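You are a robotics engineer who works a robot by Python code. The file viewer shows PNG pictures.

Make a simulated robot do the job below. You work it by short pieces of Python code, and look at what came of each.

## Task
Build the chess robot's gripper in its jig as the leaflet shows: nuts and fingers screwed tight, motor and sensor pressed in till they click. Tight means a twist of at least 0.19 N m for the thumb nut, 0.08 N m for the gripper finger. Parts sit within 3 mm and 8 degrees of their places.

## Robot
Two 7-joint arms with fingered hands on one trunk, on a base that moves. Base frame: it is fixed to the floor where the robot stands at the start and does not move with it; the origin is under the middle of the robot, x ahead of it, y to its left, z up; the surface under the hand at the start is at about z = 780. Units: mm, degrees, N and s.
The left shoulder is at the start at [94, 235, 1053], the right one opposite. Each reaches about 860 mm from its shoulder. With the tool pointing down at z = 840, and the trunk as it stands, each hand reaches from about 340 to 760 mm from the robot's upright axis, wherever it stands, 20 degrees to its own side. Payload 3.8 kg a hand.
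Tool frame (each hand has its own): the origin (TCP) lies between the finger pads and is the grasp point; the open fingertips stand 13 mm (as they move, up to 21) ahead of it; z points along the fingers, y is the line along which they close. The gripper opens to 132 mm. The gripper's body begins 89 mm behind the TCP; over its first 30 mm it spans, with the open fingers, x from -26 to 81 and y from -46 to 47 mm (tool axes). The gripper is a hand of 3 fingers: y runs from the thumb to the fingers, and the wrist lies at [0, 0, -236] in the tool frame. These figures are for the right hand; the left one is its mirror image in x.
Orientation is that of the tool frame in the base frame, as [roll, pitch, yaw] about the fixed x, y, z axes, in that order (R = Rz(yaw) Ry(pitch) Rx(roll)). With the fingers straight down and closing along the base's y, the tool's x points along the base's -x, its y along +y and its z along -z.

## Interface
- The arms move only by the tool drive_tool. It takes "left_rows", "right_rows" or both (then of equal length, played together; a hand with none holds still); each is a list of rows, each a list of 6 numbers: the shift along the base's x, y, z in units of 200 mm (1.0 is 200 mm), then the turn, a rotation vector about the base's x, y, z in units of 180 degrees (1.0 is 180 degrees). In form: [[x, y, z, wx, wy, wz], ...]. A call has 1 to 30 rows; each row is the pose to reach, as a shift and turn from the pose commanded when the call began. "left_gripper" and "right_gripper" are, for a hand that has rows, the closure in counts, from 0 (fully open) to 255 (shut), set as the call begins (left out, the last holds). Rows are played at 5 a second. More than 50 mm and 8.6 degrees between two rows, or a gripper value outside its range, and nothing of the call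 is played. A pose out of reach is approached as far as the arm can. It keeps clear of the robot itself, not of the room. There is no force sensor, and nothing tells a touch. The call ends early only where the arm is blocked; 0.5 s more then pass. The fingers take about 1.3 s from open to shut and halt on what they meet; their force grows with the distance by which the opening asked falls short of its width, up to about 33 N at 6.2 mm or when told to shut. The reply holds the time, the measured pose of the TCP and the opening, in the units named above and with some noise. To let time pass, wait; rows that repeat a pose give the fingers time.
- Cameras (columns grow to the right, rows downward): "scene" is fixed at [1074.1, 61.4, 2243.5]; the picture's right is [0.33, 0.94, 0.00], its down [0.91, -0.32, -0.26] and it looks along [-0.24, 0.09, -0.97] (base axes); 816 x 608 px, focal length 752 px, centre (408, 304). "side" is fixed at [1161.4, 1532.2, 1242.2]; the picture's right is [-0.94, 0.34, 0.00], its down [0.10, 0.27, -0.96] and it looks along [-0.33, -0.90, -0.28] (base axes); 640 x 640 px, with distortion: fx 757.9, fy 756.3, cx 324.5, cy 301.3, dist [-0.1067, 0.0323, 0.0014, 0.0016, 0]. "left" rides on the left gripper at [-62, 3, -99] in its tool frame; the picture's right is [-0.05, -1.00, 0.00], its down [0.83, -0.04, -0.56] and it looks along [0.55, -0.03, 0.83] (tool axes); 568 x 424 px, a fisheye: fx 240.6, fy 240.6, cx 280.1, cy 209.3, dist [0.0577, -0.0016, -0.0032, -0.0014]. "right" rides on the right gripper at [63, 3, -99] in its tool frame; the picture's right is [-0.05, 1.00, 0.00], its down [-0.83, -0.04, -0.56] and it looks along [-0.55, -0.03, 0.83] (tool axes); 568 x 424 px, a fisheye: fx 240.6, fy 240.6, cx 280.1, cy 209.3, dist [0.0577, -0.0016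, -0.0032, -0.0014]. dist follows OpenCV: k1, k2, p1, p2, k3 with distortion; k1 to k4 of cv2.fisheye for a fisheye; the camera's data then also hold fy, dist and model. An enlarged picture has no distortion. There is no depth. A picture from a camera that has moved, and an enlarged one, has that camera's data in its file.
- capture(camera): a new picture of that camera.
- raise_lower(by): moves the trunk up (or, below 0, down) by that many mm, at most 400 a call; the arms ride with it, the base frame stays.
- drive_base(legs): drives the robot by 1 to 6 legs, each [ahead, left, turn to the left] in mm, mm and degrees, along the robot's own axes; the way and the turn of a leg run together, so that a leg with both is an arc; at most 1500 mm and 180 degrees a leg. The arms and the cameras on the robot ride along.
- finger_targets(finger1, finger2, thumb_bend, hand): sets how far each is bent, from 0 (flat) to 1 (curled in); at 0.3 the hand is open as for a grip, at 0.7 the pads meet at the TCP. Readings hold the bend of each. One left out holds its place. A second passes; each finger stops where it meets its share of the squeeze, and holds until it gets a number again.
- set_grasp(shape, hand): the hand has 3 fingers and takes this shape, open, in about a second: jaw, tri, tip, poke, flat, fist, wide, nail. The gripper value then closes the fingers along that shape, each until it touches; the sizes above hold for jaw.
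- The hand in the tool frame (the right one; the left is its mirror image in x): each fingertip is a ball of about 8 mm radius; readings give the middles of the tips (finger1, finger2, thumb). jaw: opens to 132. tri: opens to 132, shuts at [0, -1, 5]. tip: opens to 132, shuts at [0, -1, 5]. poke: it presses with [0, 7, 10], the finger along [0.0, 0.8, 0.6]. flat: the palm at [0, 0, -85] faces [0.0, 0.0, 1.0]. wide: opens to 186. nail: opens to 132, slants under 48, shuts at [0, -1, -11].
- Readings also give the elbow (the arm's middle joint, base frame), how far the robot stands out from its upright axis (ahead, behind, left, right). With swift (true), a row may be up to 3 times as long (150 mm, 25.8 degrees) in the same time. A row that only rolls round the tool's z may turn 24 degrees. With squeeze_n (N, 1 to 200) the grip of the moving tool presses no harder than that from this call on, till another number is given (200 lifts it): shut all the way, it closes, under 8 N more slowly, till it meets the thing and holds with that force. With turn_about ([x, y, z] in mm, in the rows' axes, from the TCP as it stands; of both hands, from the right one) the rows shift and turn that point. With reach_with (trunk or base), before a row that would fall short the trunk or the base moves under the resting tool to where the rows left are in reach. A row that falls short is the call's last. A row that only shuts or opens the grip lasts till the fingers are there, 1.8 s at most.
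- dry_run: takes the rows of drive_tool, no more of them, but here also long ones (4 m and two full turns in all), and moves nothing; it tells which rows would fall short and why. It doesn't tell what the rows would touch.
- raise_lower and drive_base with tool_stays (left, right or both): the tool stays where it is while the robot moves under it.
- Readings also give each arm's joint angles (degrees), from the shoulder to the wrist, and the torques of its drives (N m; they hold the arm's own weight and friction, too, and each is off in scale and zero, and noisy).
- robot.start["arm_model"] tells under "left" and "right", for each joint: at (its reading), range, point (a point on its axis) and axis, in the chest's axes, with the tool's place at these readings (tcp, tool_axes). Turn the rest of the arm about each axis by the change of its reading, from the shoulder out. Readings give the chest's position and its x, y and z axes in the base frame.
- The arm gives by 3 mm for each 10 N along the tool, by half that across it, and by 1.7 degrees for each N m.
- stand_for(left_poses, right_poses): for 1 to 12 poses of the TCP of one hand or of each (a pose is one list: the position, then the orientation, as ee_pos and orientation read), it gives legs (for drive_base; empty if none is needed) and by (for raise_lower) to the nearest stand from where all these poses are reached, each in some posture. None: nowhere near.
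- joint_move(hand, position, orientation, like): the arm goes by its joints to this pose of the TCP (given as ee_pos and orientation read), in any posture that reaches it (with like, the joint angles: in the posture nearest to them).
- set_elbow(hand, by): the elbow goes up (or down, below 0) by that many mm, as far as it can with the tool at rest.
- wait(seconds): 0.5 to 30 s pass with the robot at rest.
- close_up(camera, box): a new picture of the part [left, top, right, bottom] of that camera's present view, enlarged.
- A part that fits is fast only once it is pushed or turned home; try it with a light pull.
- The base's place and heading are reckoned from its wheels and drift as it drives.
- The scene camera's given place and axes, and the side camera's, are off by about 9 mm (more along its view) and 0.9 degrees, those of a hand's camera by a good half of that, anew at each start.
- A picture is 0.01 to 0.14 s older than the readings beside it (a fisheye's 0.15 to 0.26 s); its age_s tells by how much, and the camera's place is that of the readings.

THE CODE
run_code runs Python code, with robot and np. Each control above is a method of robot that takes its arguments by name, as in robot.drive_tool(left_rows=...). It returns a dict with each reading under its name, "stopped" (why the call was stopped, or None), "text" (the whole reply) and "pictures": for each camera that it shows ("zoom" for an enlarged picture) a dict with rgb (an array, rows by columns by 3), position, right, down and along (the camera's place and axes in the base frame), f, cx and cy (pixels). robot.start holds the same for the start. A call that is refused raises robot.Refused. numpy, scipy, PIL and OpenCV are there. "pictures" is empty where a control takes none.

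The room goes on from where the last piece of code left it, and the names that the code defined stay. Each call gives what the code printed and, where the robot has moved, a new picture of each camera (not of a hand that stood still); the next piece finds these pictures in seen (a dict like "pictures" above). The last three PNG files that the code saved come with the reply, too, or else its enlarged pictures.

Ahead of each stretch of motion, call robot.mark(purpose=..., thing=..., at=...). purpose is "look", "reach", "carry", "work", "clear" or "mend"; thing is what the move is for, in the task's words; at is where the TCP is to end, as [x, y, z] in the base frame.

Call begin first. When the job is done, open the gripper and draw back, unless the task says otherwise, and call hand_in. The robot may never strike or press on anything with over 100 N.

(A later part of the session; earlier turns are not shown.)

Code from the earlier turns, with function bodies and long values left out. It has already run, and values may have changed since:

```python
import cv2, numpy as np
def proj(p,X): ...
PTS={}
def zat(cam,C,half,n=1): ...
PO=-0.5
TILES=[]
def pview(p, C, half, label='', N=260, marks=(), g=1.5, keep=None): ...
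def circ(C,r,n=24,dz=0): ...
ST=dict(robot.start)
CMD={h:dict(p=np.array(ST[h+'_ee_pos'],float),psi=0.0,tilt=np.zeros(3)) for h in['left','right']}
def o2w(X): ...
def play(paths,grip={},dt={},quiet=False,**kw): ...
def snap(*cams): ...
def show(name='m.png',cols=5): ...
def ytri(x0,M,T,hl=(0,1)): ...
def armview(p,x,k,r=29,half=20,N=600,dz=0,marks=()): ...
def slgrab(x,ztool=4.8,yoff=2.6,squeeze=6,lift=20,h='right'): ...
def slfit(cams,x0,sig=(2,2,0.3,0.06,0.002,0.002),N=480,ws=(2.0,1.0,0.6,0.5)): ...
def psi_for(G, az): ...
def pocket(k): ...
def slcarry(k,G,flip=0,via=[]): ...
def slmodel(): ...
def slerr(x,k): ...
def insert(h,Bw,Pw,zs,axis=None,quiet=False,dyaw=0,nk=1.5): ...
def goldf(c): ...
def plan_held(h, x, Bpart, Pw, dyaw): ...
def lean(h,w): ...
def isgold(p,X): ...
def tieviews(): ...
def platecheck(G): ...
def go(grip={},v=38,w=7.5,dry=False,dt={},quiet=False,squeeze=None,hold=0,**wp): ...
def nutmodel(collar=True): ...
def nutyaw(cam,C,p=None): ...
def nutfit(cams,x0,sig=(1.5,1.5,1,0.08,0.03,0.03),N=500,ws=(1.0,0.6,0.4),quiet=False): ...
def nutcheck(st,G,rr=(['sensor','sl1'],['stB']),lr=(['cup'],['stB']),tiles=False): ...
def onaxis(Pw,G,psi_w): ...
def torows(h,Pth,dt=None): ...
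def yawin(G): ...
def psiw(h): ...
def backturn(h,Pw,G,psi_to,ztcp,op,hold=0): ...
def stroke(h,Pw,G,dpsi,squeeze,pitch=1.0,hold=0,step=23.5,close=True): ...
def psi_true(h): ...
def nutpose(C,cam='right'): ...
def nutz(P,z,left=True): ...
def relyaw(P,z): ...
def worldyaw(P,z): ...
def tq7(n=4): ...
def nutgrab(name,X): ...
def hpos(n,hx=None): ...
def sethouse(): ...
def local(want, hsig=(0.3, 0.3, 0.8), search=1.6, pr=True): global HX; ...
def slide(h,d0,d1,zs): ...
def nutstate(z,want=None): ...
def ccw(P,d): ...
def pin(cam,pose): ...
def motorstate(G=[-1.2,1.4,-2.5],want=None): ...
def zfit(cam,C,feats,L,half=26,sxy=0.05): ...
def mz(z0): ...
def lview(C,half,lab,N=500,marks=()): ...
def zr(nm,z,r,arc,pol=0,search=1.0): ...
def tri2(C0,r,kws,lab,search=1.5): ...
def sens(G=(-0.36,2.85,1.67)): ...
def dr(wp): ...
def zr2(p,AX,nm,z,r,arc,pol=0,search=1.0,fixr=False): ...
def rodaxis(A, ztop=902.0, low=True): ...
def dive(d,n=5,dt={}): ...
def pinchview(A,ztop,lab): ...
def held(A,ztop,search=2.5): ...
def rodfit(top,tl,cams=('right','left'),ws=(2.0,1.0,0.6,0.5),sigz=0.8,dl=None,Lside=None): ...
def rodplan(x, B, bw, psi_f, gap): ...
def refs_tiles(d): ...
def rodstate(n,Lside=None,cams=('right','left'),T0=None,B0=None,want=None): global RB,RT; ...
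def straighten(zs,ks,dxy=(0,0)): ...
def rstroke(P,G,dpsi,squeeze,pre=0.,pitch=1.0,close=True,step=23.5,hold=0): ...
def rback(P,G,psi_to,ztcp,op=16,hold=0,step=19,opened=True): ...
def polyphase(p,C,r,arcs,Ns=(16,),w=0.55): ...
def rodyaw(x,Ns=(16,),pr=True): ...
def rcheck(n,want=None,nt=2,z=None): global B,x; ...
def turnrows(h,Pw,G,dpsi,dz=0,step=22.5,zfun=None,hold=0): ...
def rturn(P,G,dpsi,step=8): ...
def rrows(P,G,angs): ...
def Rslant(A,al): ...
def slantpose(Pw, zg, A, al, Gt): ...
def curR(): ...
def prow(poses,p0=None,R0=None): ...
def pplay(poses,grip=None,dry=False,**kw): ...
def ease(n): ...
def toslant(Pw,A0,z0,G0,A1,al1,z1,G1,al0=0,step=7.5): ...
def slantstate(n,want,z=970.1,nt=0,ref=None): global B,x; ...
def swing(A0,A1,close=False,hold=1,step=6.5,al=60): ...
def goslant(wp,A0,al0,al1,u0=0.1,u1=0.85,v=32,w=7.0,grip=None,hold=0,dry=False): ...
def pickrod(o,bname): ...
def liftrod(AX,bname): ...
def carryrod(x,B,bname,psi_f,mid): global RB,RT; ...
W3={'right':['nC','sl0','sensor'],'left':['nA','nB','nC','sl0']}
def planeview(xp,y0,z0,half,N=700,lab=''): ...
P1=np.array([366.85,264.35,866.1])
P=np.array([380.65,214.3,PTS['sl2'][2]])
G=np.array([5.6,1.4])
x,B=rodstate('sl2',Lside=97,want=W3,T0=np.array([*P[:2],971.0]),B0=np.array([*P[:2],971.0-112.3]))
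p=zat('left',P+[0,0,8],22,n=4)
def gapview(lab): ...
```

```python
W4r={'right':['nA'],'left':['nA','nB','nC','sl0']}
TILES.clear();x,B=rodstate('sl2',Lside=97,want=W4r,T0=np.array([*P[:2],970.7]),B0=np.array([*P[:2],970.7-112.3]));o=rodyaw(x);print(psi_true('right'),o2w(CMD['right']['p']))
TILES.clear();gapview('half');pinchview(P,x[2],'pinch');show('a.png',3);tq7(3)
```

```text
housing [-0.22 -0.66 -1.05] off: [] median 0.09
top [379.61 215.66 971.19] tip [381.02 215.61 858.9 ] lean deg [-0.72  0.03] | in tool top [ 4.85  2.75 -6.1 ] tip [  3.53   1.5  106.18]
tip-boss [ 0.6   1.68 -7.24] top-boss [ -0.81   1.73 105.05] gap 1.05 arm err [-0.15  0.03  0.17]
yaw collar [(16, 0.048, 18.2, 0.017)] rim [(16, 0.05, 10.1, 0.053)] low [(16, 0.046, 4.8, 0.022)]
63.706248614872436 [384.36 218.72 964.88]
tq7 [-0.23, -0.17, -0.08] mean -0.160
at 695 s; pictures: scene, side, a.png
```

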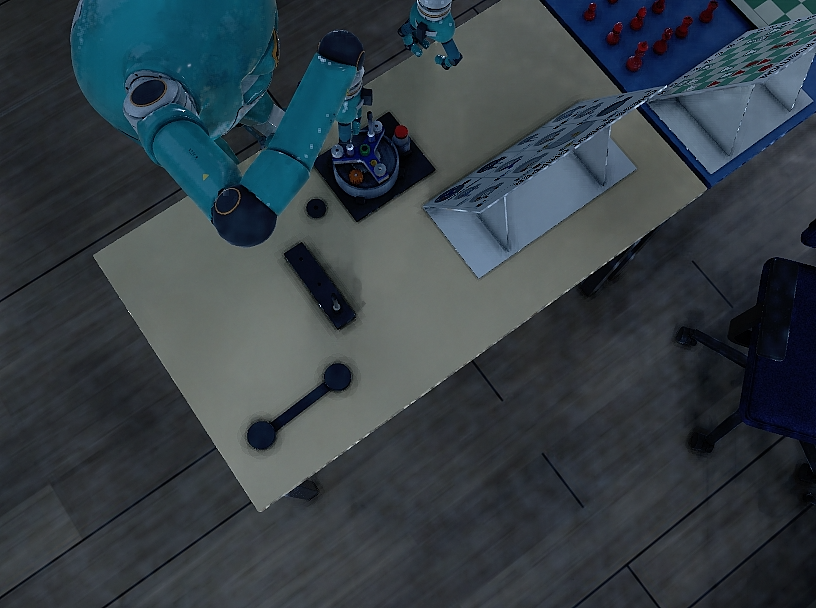

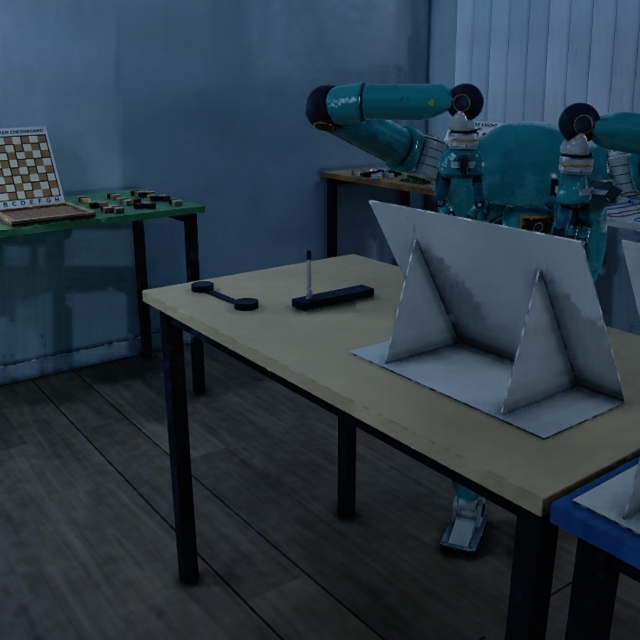

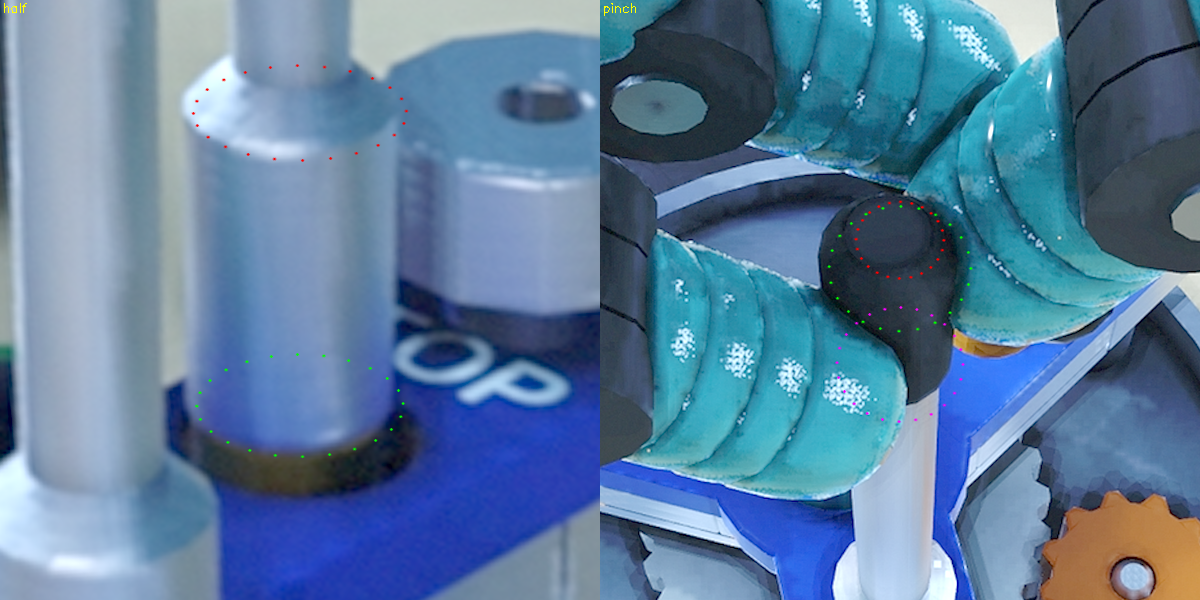

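```python
TILES.clear();x,B=rodstate('sl2',Lside=97,want=W4r,T0=x[:3],B0=B)
p=zat('right',P+[0,0,8],22,n=4);pview(p,P+[0,0,8],20,'f2',N=400,g=2,marks=[circ([*P[:2],866.1+22],6.96,24),circ([*P[:2],866.1],6.96,24)])
p=zat('left',P+[0,0,70],30,n=4);pview(p,P+[0,0,70],30,'f2',N=400,g=2,marks=[circ([*P[:2],951],5,24)])
refs_tiles({'left':['sl0','nA','nB','nC']})
show('a.png',4)
```

```text
housing [-0.25 -0.71 -0.99] off: [] median 0.13
top [380.41 215.57 971.15] tip [380.91 215.54 858.85] lean deg [-0.26  0.02] | in tool top [ 4.46  2.1  -6.11] tip [  3.6    1.68 106.18]
tip-boss [ 0.48  1.66 -7.29] top-boss [ -0.02   1.7  105.01] gap 1.01 arm err [-0.12 -0.1   0.13]
at 695 s; pictures: a.png
```

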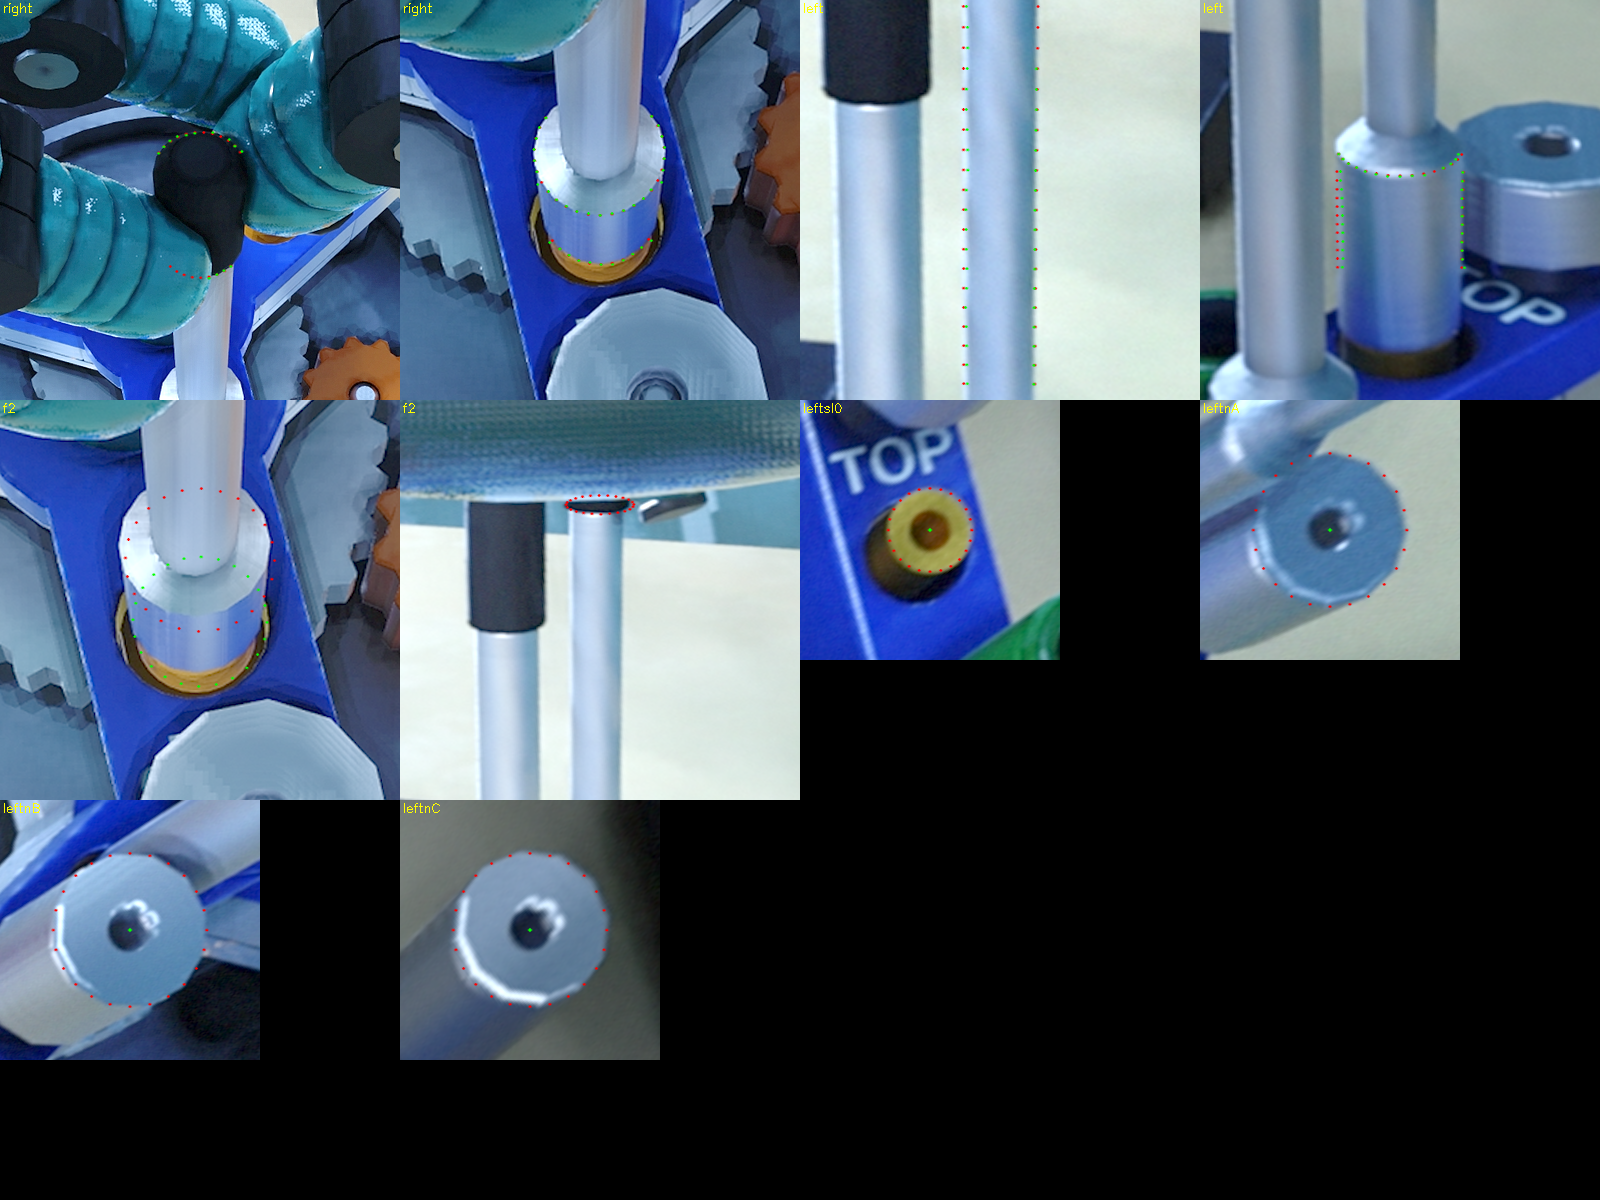

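```python
import matplotlib
```

```text
Traceback (most recent call last):
  File "code279", line 1, in <module>
    import matplotlib
ModuleNotFoundError: No module named 'matplotlib'
at 695 s; pictures: none, as the robot has not moved
```

```python
def gapzoom(xy,lab,n=8):
    C=np.array([*xy,866.1]);p=zat('left',C+[0,0,1],12,n=n);d=p['position']-C;d[2]=0;d/=np.linalg.norm(d)
    q=pview(p,C,10,lab,N=700,g=2.2,marks=[circ(C,6.5,24)])
    # profile up the front of the collar
    zs=np.arange(-4,26,0.1);t=np.cross(d,[0,0,1]);out=[]
    p2=zat('left',C+[0,0,10],18,n=n)
    for r in (6.9,):
        pr=[]
        for s in np.linspace(-25,25,11):
            a=np.radians(s);X=C+r*(np.cos(a)*d+np.sin(a)*t)+zs[:,None]*[0,0,1];uv=proj(p2,X).astype(np.float32)
            pr.append(cv2.remap(np.asarray(p2['rgb'],np.float32),uv[None,:,0]+PO,uv[None,:,1]+PO,cv2.INTER_LINEAR)[0])
        pr=np.mean(pr,0)
    for z,v in list(zip(zs,pr))[10:70:2]: print('%.1f'%z,np.round(v),end=' | ')
    print()
TILES.clear();gapzoom(B[:2],'half');show('a.png',1)
```

```text
-3.0 [ 3.  5. 27.] | -2.8 [ 3.  5. 21.] | -2.6 [ 3.  4. 15.] | -2.4 [ 4.  4. 10.] | -2.2 [4. 4. 6.] | -2.0 [5. 5. 4.] | -1.8 [5. 5. 4.] | -1.6 [6. 6. 4.] | -1.4 [6. 6. 4.] | -1.2 [6. 6. 4.] | -1.0 [6. 6. 4.] | -0.8 [6. 6. 4.] | -0.6 [7. 6. 4.] | -0.4 [7. 6. 4.] | -0.2 [7. 7. 4.] | 0.0 [8. 7. 4.] | 0.2 [8. 8. 5.] | 0.4 [9. 9. 7.] | 0.6 [ 9.  9. 10.] | 0.8 [ 9. 10. 16.] | 1.0 [ 9. 12. 25.] | 1.2 [10. 14. 35.] | 1.4 [10. 17. 43.] | 1.6 [11. 19. 49.] | 1.8 [12. 21. 53.] | 2.0 [13. 24. 56.] | 2.2 [14. 25. 57.] | 2.4 [15. 26. 58.] | 2.6 [15. 26. 58.] | 2.8 [15. 26. 58.] |
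at 695 s; pictures: a.png
```

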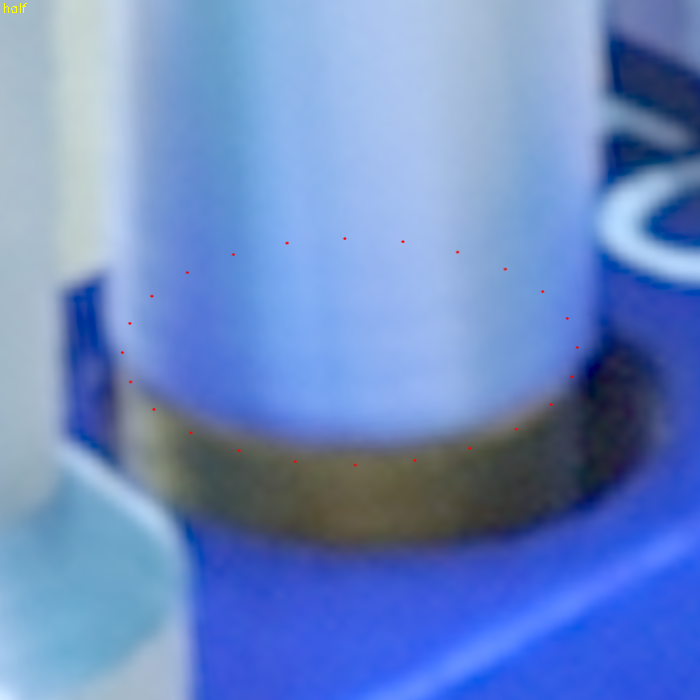

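```python
def edgez(xy,r,z0,cam='left',rng=3,n=6,span=30):
    C=np.array([*xy,z0]);p=zat(cam,C,r+6,n=n);d=p['position']-C;el=np.degrees(np.arctan2(d[2],np.hypot(d[0],d[1])));d[2]=0;d/=np.linalg.norm(d);t=np.cross(d,[0,0,1]);zs=np.arange(-rng,rng,0.05);pr=[]
    for s in np.linspace(-span,span,15):
        a=np.radians(s);X=C+r*(np.cos(a)*d+np.sin(a)*t)+zs[:,None]*[0,0,1];uv=proj(p,X).astype(np.float32)
        pr.append(cv2.remap(np.asarray(p['rgb'],np.float32),uv[None,:,0]+PO,uv[None,:,1]+PO,cv2.INTER_LINEAR)[0].sum(1))
    pr=np.mean(pr,0);lo,hi=pr[:15].mean(),pr[-15:].mean();f=(pr-hi)/(lo-hi);k=np.argmax(f<0.5)
    return z0+zs[k],el,lo,hi
def topz(xy,z=970.6): 
    o=edgez(xy,4.95,z-20.1,rng=2.2);return o[0]+20.1,o[1:]
print('f1',topz([366.85,264.35],970.1),'f2',topz([380.5,215.55],971))
print(ST['right_fingertips'])
```

```text
f1 (np.float64(970.5500000000001), (np.float64(19.252011015205373), np.float32(150.63402), np.float32(16.393045))) f2 (np.float64(971.55), (np.float64(16.091077362948624), np.float32(162.76645), np.float32(12.692442)))
[[11.6, 8.7, 6.7], [-11.8, -1.3, 0.4], [-0.2, -8.1, 3.1]]
at 695 s; pictures: 3947_zoom.png, 3948_zoom.png, 3949_zoom.png
```

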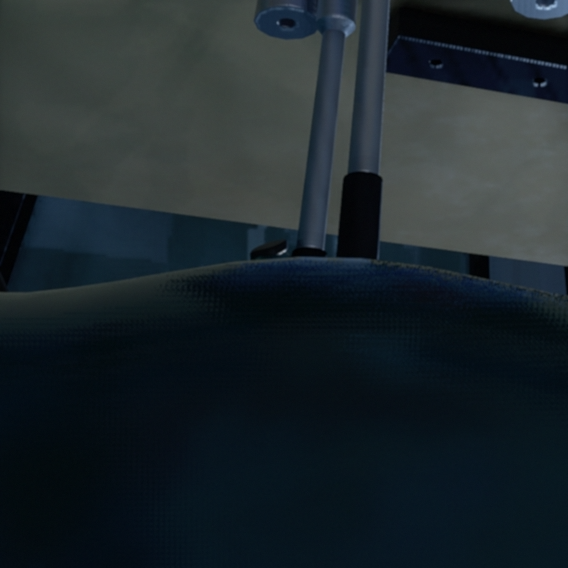

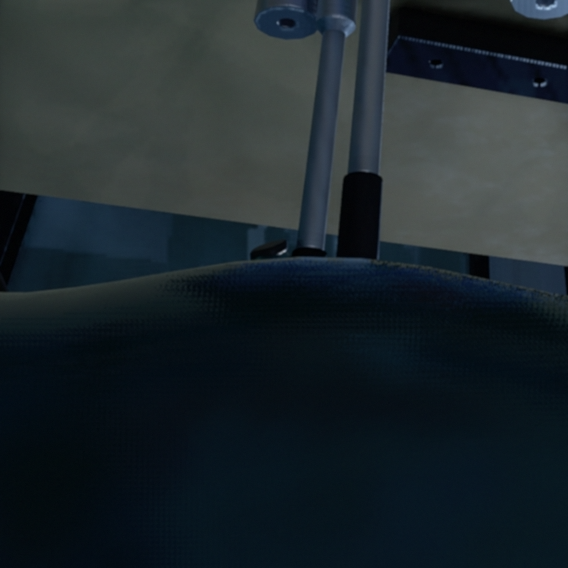

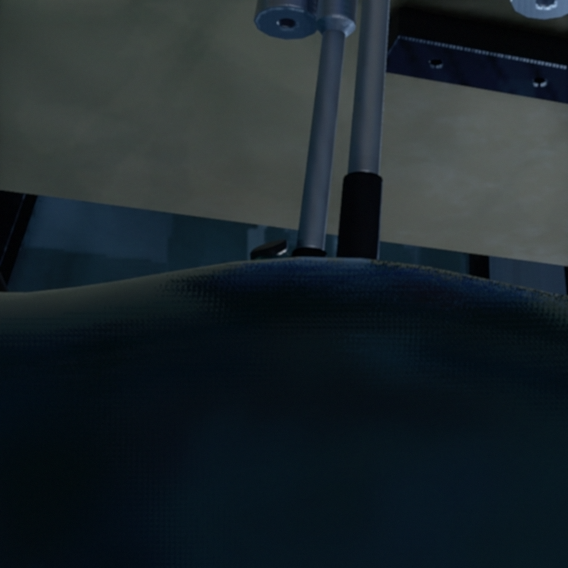

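```python
P=np.array([380.65,215.1,PTS['sl2'][2]]);G=np.array([4.9,1.8])
print(onaxis(P,G,psiw('right')),o2w(CMD['right']['p']))
o=rodyaw(x);h0=psi_true('right')
play({'right':rrows(P,G,[-5,-11,-11,-11])},quiet=True)
TILES.clear();x,B=rodstate('sl2',Lside=97,want=W4r,T0=x[:3],B0=B);o=rodyaw(x);print(psi_true('right')-h0,ST['right_fingertips'],ST['right_joint torques'][6]);TILES.clear()
```

```text
[384.42 218.72] [384.36 218.72 964.88]
yaw collar [(16, 0.05, 17.4, 0.016)] rim [(16, 0.054, 16.4, 0.074)] low [(16, 0.033, 19.9, 0.019)]
housing [-0.27 -0.73 -1.  ] off: [] median 0.12
top [380.84 215.88 971.24] tip [380.69 215.46 858.94] lean deg [0.08 0.22] | in tool top [ 4.3   1.46 -6.58] tip [  4.74   1.88 105.72]
tip-boss [ 0.29  1.6  -7.2 ] top-boss [  0.44   2.03 105.1 ] gap 1.10 arm err [-0.41  0.49 -0.22]
yaw collar [(16, 0.053, 6.8, 0.016)] rim [(16, 0.121, 5.0, 0.157)] low [(16, 0.061, 3.9, 0.014)]
-10.917099274451829 [[11.6, 8.7, 6.7], [-11.8, -1.8, 1.0], [-0.2, -8.1, 3.1]] -0.19
at 695 s; pictures: scene, right, side, 3980_zoom.png, 3981_zoom.png, 3982_zoom.png
```

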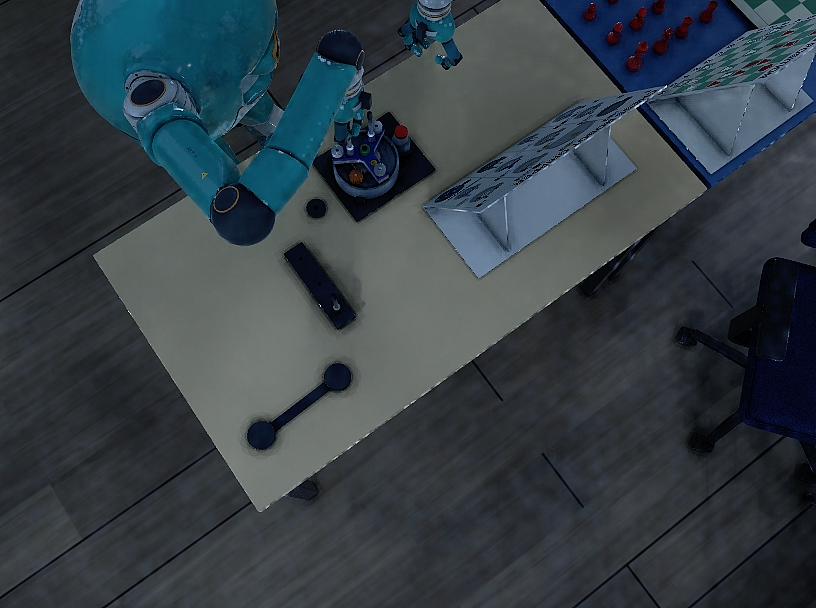

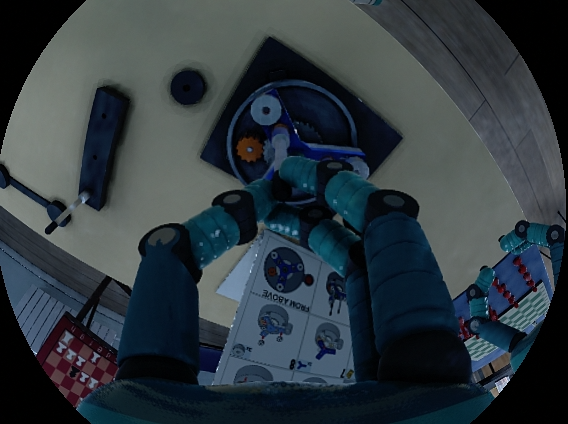

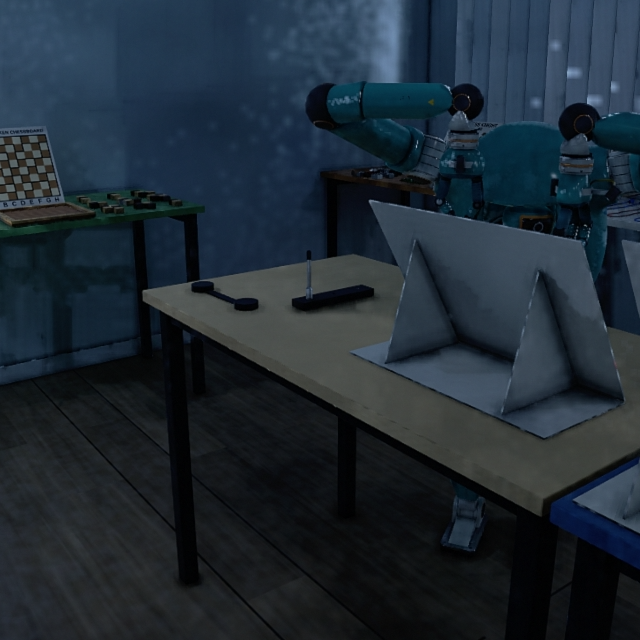

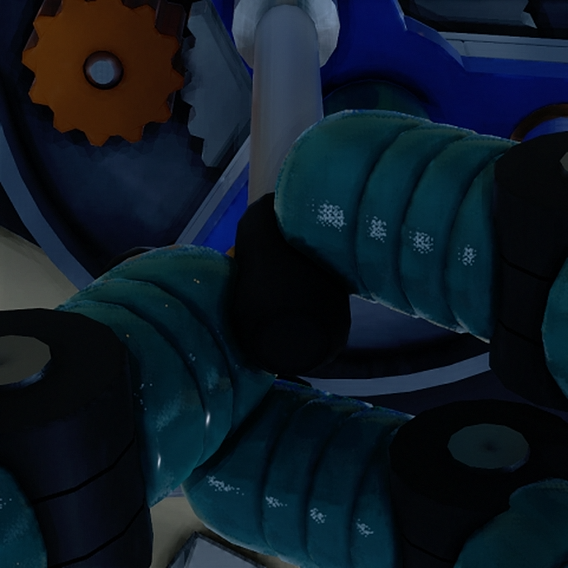

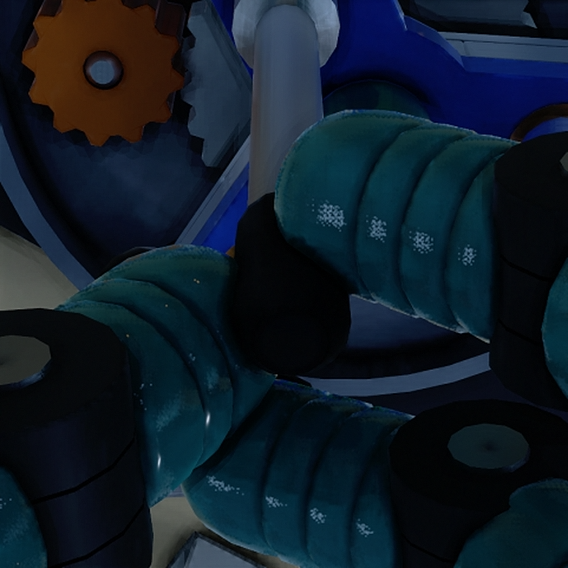

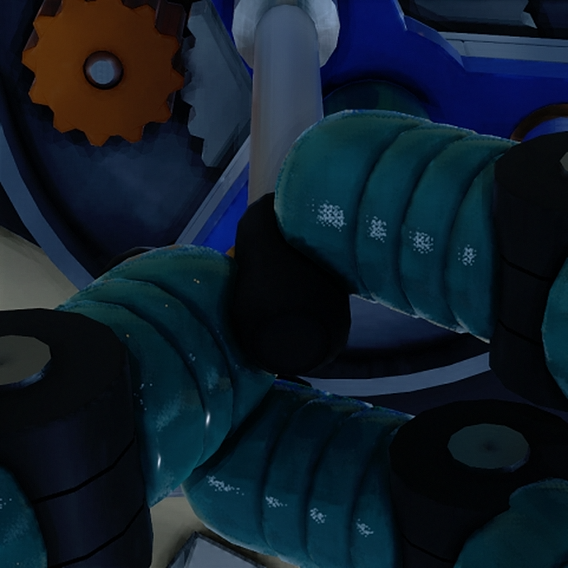

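```python
P=np.array([380.65,215.2,PTS['sl2'][2]]);G=np.array([4.8,1.7])
rstroke(P,G,-167,20,step=19,hold=2,pre=0.5,close=False)
TILES.clear();x,B=rodstate('sl2',Lside=97,want=W3,T0=np.array([*P[:2],970.6]),B0=np.array([*P[:2],970.6-112.3]));o=rodyaw(x);print(psi_true('right'),o2w(CMD['right']['p']))
print('f1',topz([366.85,264.35],970.1),'f2',topz(x[:2],x[2]))
TILES.clear();gapview('end3');pinchview(P,x[2],'pinch');show('a.png',3)
```

```text
t 2.5 psi -114 j7 158.0 tq7 -0.16 [[11.6, 8.7, 6.7], [-11.8, -1.8, 1.0], [-0.2, -8.1, 3.1]] err [ 0.74  0.35 -0.52]
housing [-0.29 -0.46 -1.  ] off: [] median 0.13
top [380.7  214.25 970.26] tip [380.66 214.2  857.96] lean deg [0.02 0.03] | in tool top [ 4.33  1.73 -6.58] tip [  3.96   1.56 105.72]
tip-boss [ 0.28  0.08 -8.18] top-boss [  0.32   0.13 104.12] gap 0.12 arm err [ 0.22 -0.49 -0.26]
yaw collar [(16, 0.05, 19.9, 0.013)] rim [(16, 0.033, 20.7, 0.023)] low [(16, 0.073, 20.1, 0.038)]
-114.11792776241647 [377.14 211.51 963.92]
f1 (np.float64(970.5500000000001), (np.float64(19.304532131427212), np.float32(163.0333), np.float32(18.390253))) f2 (np.float64(970.9568063940784), (np.float64(16.206880725368364), np.float32(167.7364), np.float32(13.199636)))
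at 698 s; pictures: scene, right, side, a.png
```

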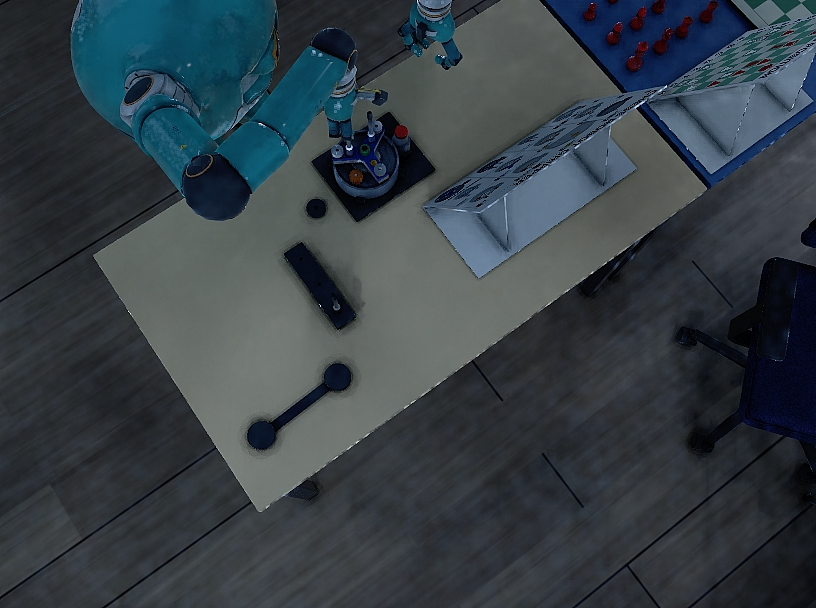

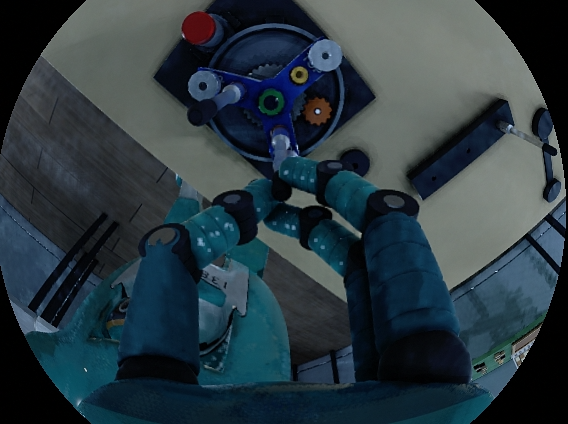

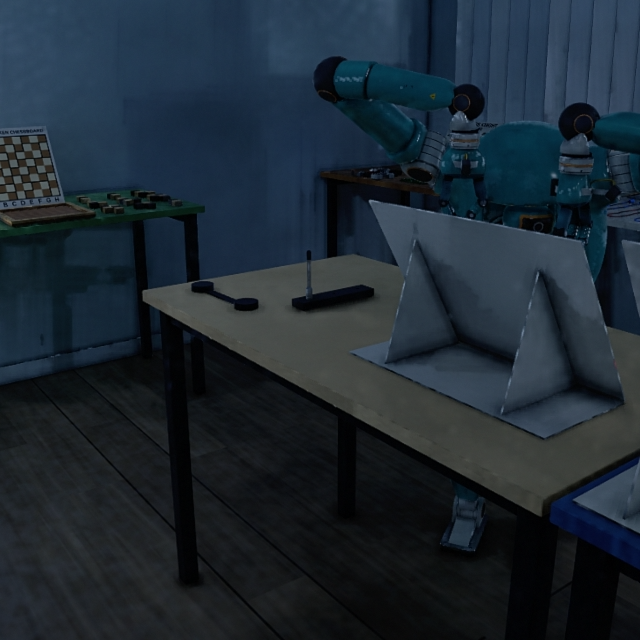

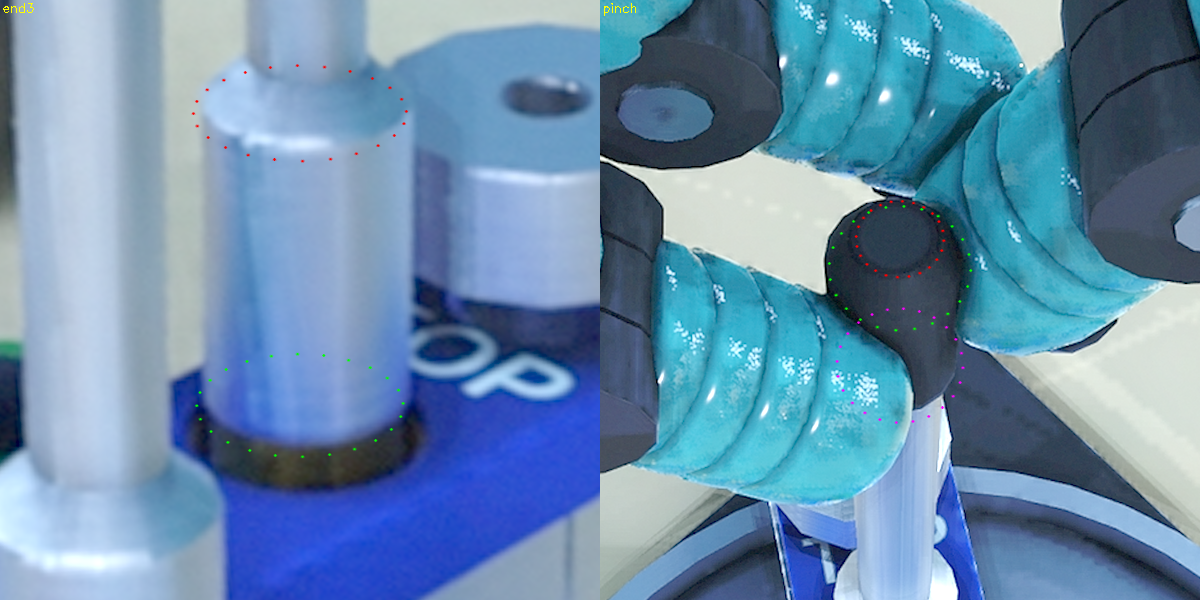

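```python
P=np.array([380.65,214.3,PTS['sl2'][2]]);G=np.array([5.5,1.4])
rback(P,G,150,964.2,op=15,hold=3,step=19,opened=False)
print(ST['right_fingertips'],ST['right_joint angles'])
TILES.clear();snap('right','left');refs_tiles({'right':['nA','nB','nC','sl0','sensor']});show('b.png',5)
```

```text
[[11.6, 14.5, 6.2], [-11.9, 14.7, 5.1], [0.3, -15.2, 4.9]] [125.1, 61.0, -61.1, 123.5, 113.1, -99.4, -95.6]
at 703 s; pictures: scene, right, side, b.png
```

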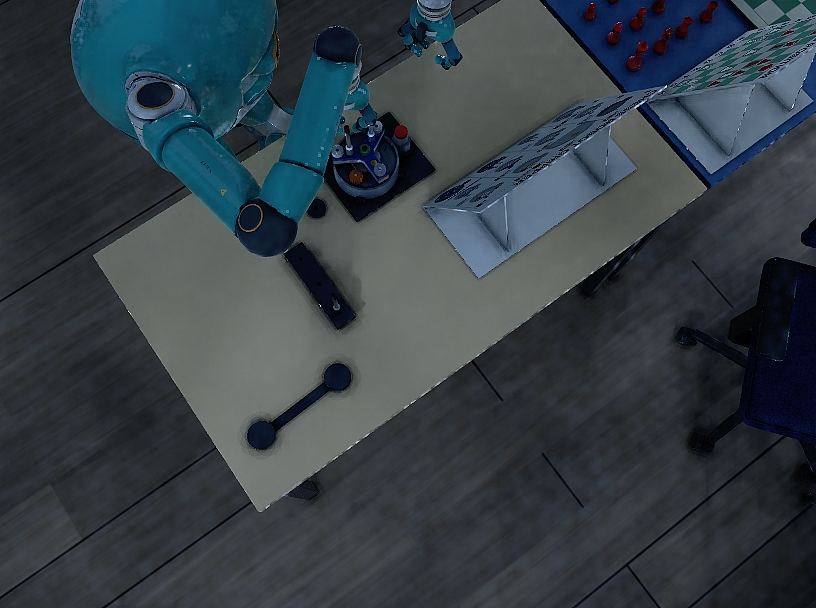

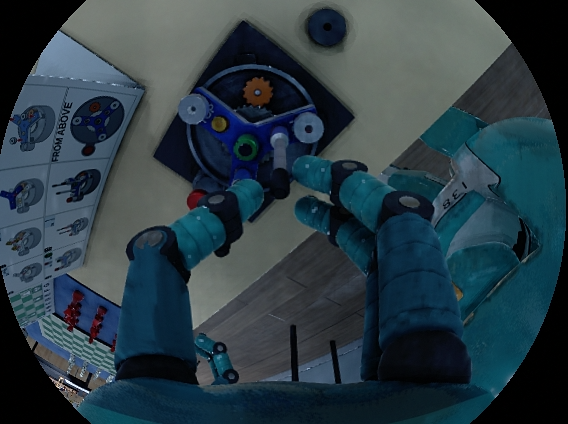

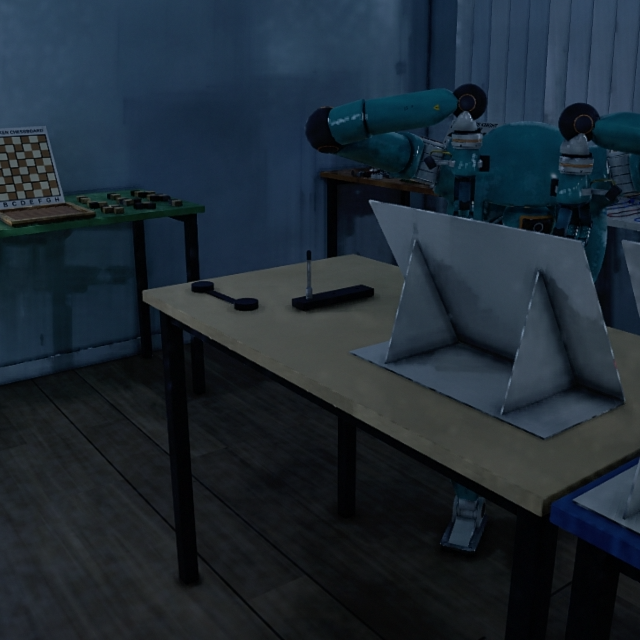

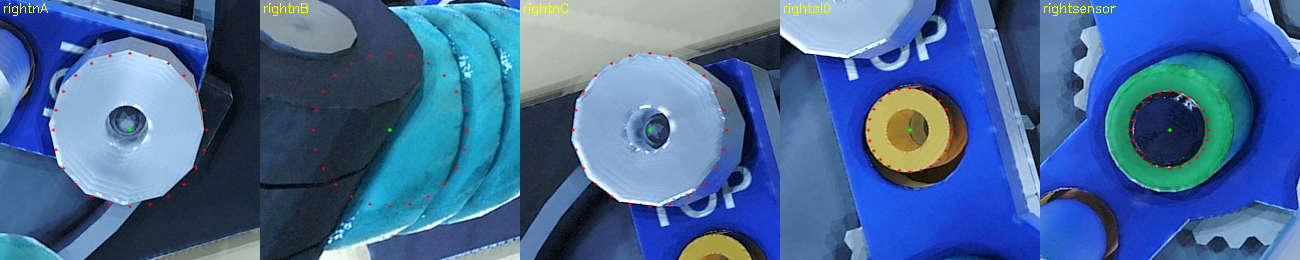

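```python
W5={'right':['nA','nC','sl0','sensor'],'left':['nA','nB','nC','sl0']}
TILES.clear();x,B=rodstate('sl2',Lside=97,want=W5,T0=np.array([*P[:2],970.4]),B0=np.array([*P[:2],970.4-112.3]));o=rodyaw(x);print(psi_true('right'),o2w(CMD['right']['p']))
print('f1',topz([366.85,264.35],970.1),'f2',topz(x[:2],x[2]))
TILES.clear();gapview('free');pinchview(P,x[2],'pinch');show('a.png',3)
```

```text
housing [-0.16 -0.61 -0.9 ] off: [] median 0.12
top [380.63 214.28 970.5 ] tip [380.61 214.4  858.2 ] lean deg [ 0.01 -0.06] | in tool top [ 5.41  0.98 -6.38] tip [  5.18   1.17 105.92]
tip-boss [ 0.05  0.44 -7.93] top-boss [  0.06   0.32 104.37] gap 0.37 arm err [-0.14 -0.41 -0.08]
yaw collar [(16, 0.053, 18.3, 0.012)] rim [(16, 0.037, 16.4, 0.009)] low [(16, 0.036, 19.5, 0.009)]
-210.04576256827107 [376.59 218.26 964.2 ]
f1 (np.float64(970.65), (np.float64(19.300298223935787), np.float32(162.77797), np.float32(18.671034))) f2 (np.float64(971.0023302120883), (np.float64(16.161269230363338), np.float32(164.9731), np.float32(12.590532)))
at 703 s; pictures: a.png
```

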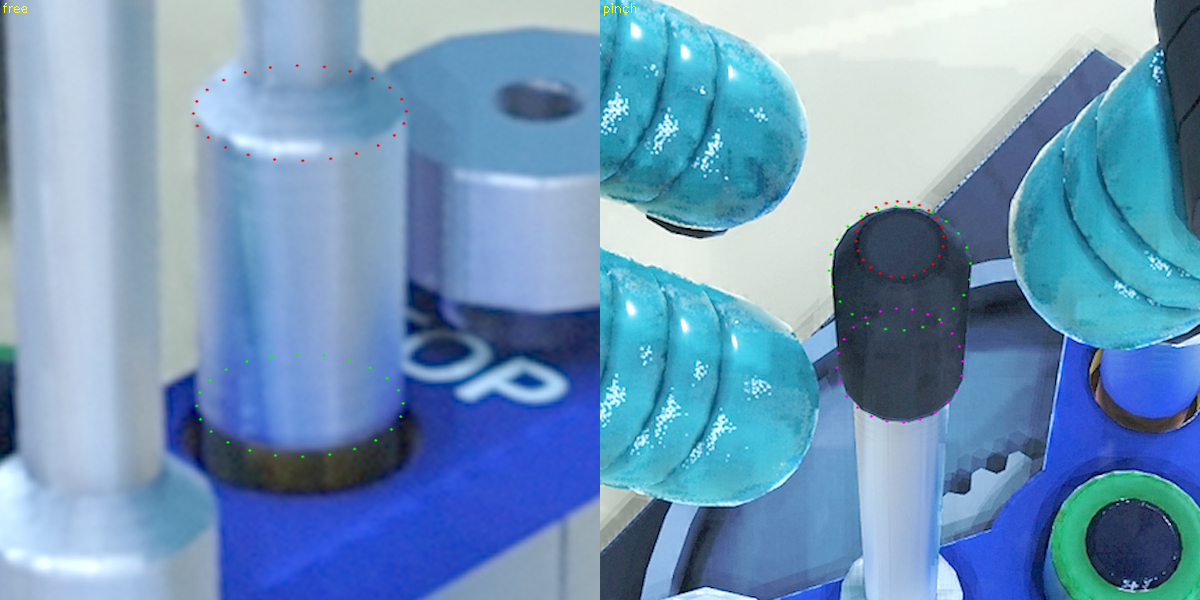

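```python
G=np.array([5.4,1.4])
rstroke(P,G,-125,20,step=19,hold=2,pre=0.5)
TILES.clear();snap('right','left');refs_tiles({'right':['nA','nB','nC','sl0','sensor']});show('b.png',5)
def chk(want,nt=2):
    global x,B
    m=tq7(nt);TILES.clear();x,B=rodstate('sl2',Lside=97,want=want,T0=np.array([*P[:2],970.3]),B0=np.array([*P[:2],970.3-112.3]));o=rodyaw(x)
    print('hand psi %.1f'%psi_true('right'),'rod-hand %.1f'%((o[0][0][2]-psi_true('right'))%22.5),ST['right_fingertips'])
    print('rubber edge above finger 1: %.2f'%(topz(x[:2],x[2])[0]-topz([366.85,264.35],970.1)[0]));TILES.clear();gapview('g');pinchview(P,x[2],'pinch');show('a.png',3)
chk(W4r)
```

```text
t 3.1 psi 25 j7 23.0 tq7 -0.16 [[12.1, 10.6, 5.5], [-12.2, 1.4, 1.1], [-0.1, -7.0, 3.6]] err [ 0.28  0.43 -0.55]
tq7 [-0.16, -0.13] mean -0.145
housing [-0.16 -0.62 -0.91] off: [] median 0.13
top [379.65 215.96 970.42] tip [380.85 215.05 858.13] lean deg [-0.62  0.46] | in tool top [ 5.15  3.25 -7.23] tip [  4.04   2.15 105.06]
tip-boss [ 0.3  1.1 -8. ] top-boss [ -0.91   2.   104.29] gap 0.29 arm err [-0.46 -0.15 -0.17]
yaw collar [(16, 0.05, 20.8, 0.012)] rim [(16, 0.024, 21.2, 0.028)] low [(16, 0.01, 20.9, 0.038)]
hand psi 25.0 rod-hand 18.3 [[12.1, 10.6, 5.5], [-11.1, -0.2, 2.6], [-0.1, -7.0, 3.6]]
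rubber edge above finger 1: 0.17
at 707 s; pictures: scene, right, side, b.png, a.png
```

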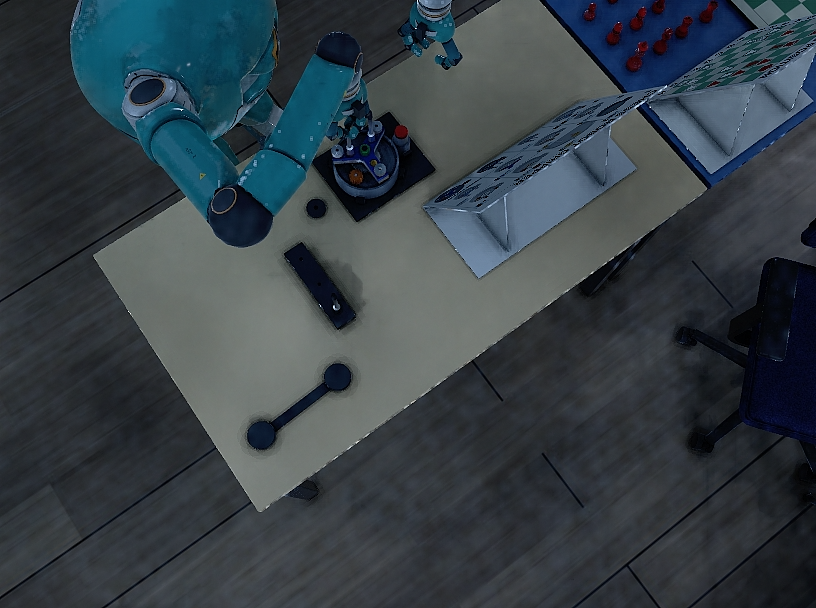

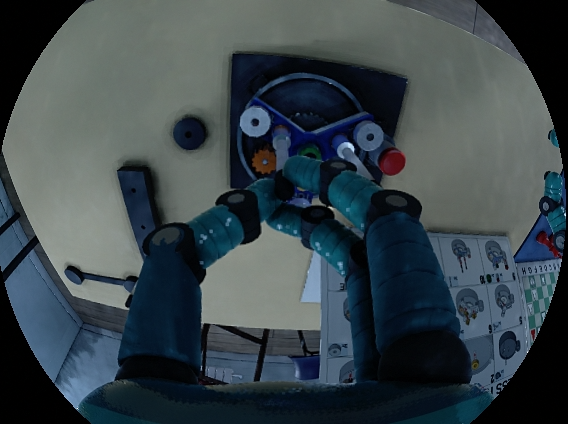

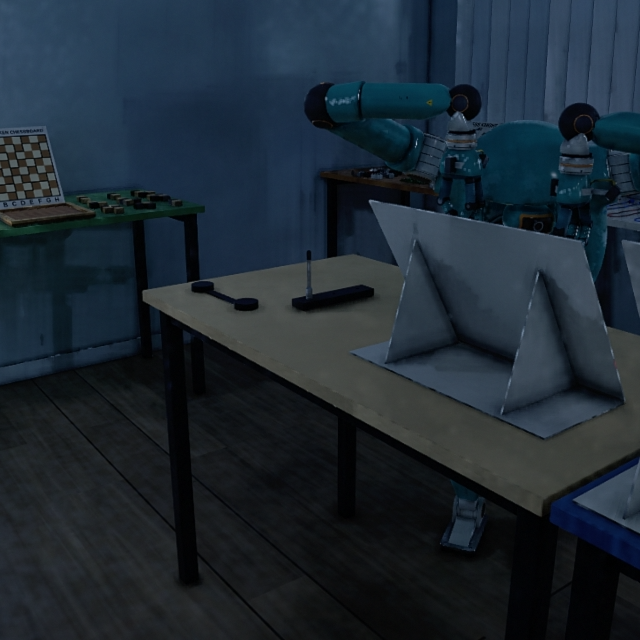

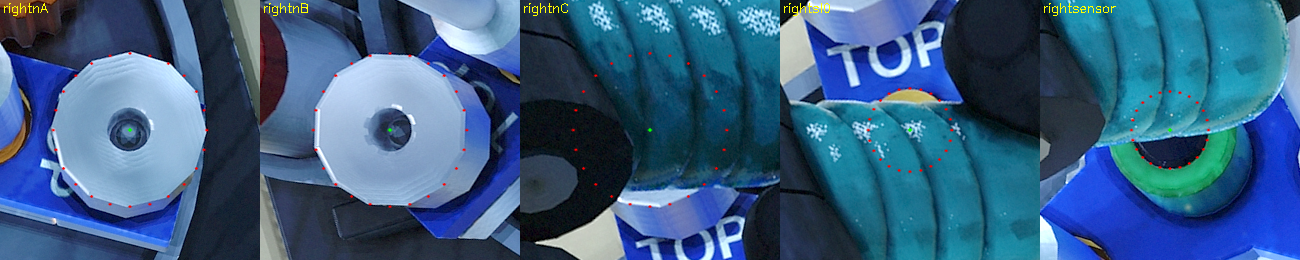

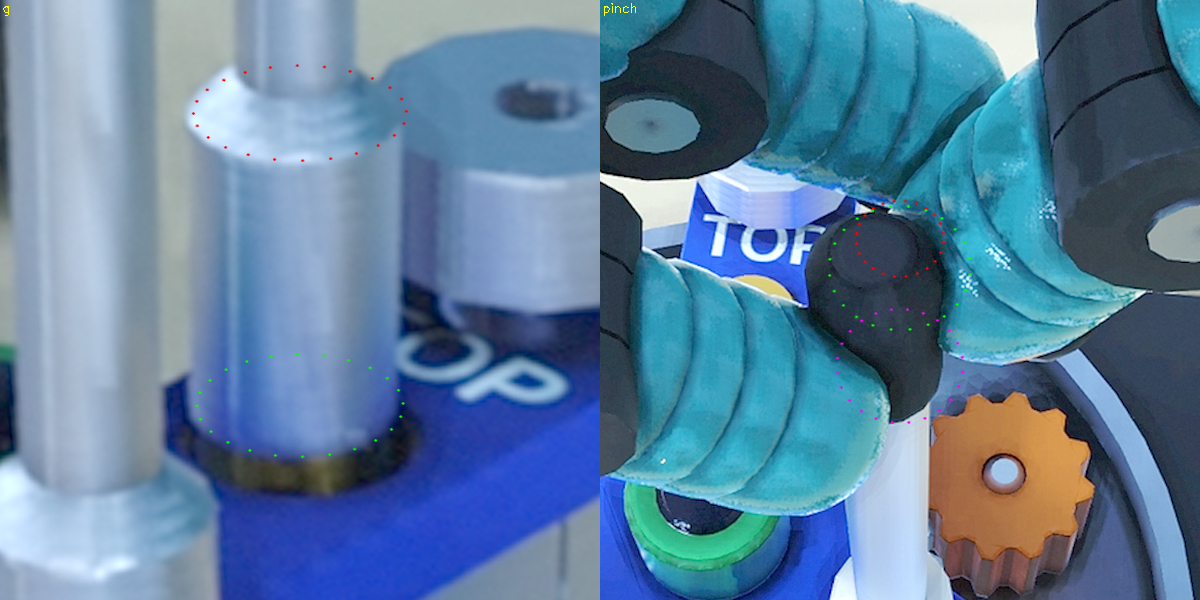

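```python
G=np.array([5.1,2.5]);P=np.array([380.65,214.6,PTS['sl2'][2]])
rstroke(P,G,-60,20,step=15,hold=2,pitch=0.8,close=False)
W6={'right':['nA','nB'],'left':['nA','nB','nC','sl0']}
TILES.clear();snap('right','left');refs_tiles({'right':['nA','nB','nC','sl0','sensor']});show('b.png',5)
chk({'right':['nB','sensor'],'left':['nA','nB','nC','sl0']})
```

```text
t 1.7 psi -35 j7 81.8 tq7 -0.19 [[12.2, 9.0, 6.8], [-12.9, 2.0, 2.1], [-0.1, -7.0, 3.6]] err [-1.38  0.51  0.48]
tq7 [-0.19, -0.12] mean -0.155
housing [-0.21 -0.71 -1.01] off: [] median 0.10
top [383.92 214.71 970.5 ] tip [380.95 214.95 858.24] lean deg [ 1.51 -0.12] | in tool top [ 1.57  4.74 -7.3 ] tip [  4.09   3.52 104.97]
tip-boss [ 0.49  1.08 -7.89] top-boss [  3.46   0.84 104.37] gap 0.37 arm err [-0.94  0.29  0.  ]
yaw collar [(16, 0.049, 7.6, 0.022)] rim [(16, 0.04, 9.4, 0.02)] low [(16, 0.009, 17.3, 0.203)]
hand psi -35.2 rod-hand 20.3 [[12.2, 9.0, 6.8], [-12.9, 2.0, 2.1], [-0.1, -7.0, 3.6]]
rubber edge above finger 1: -0.75
at 709 s; pictures: scene, right, side, b.png, a.png
```

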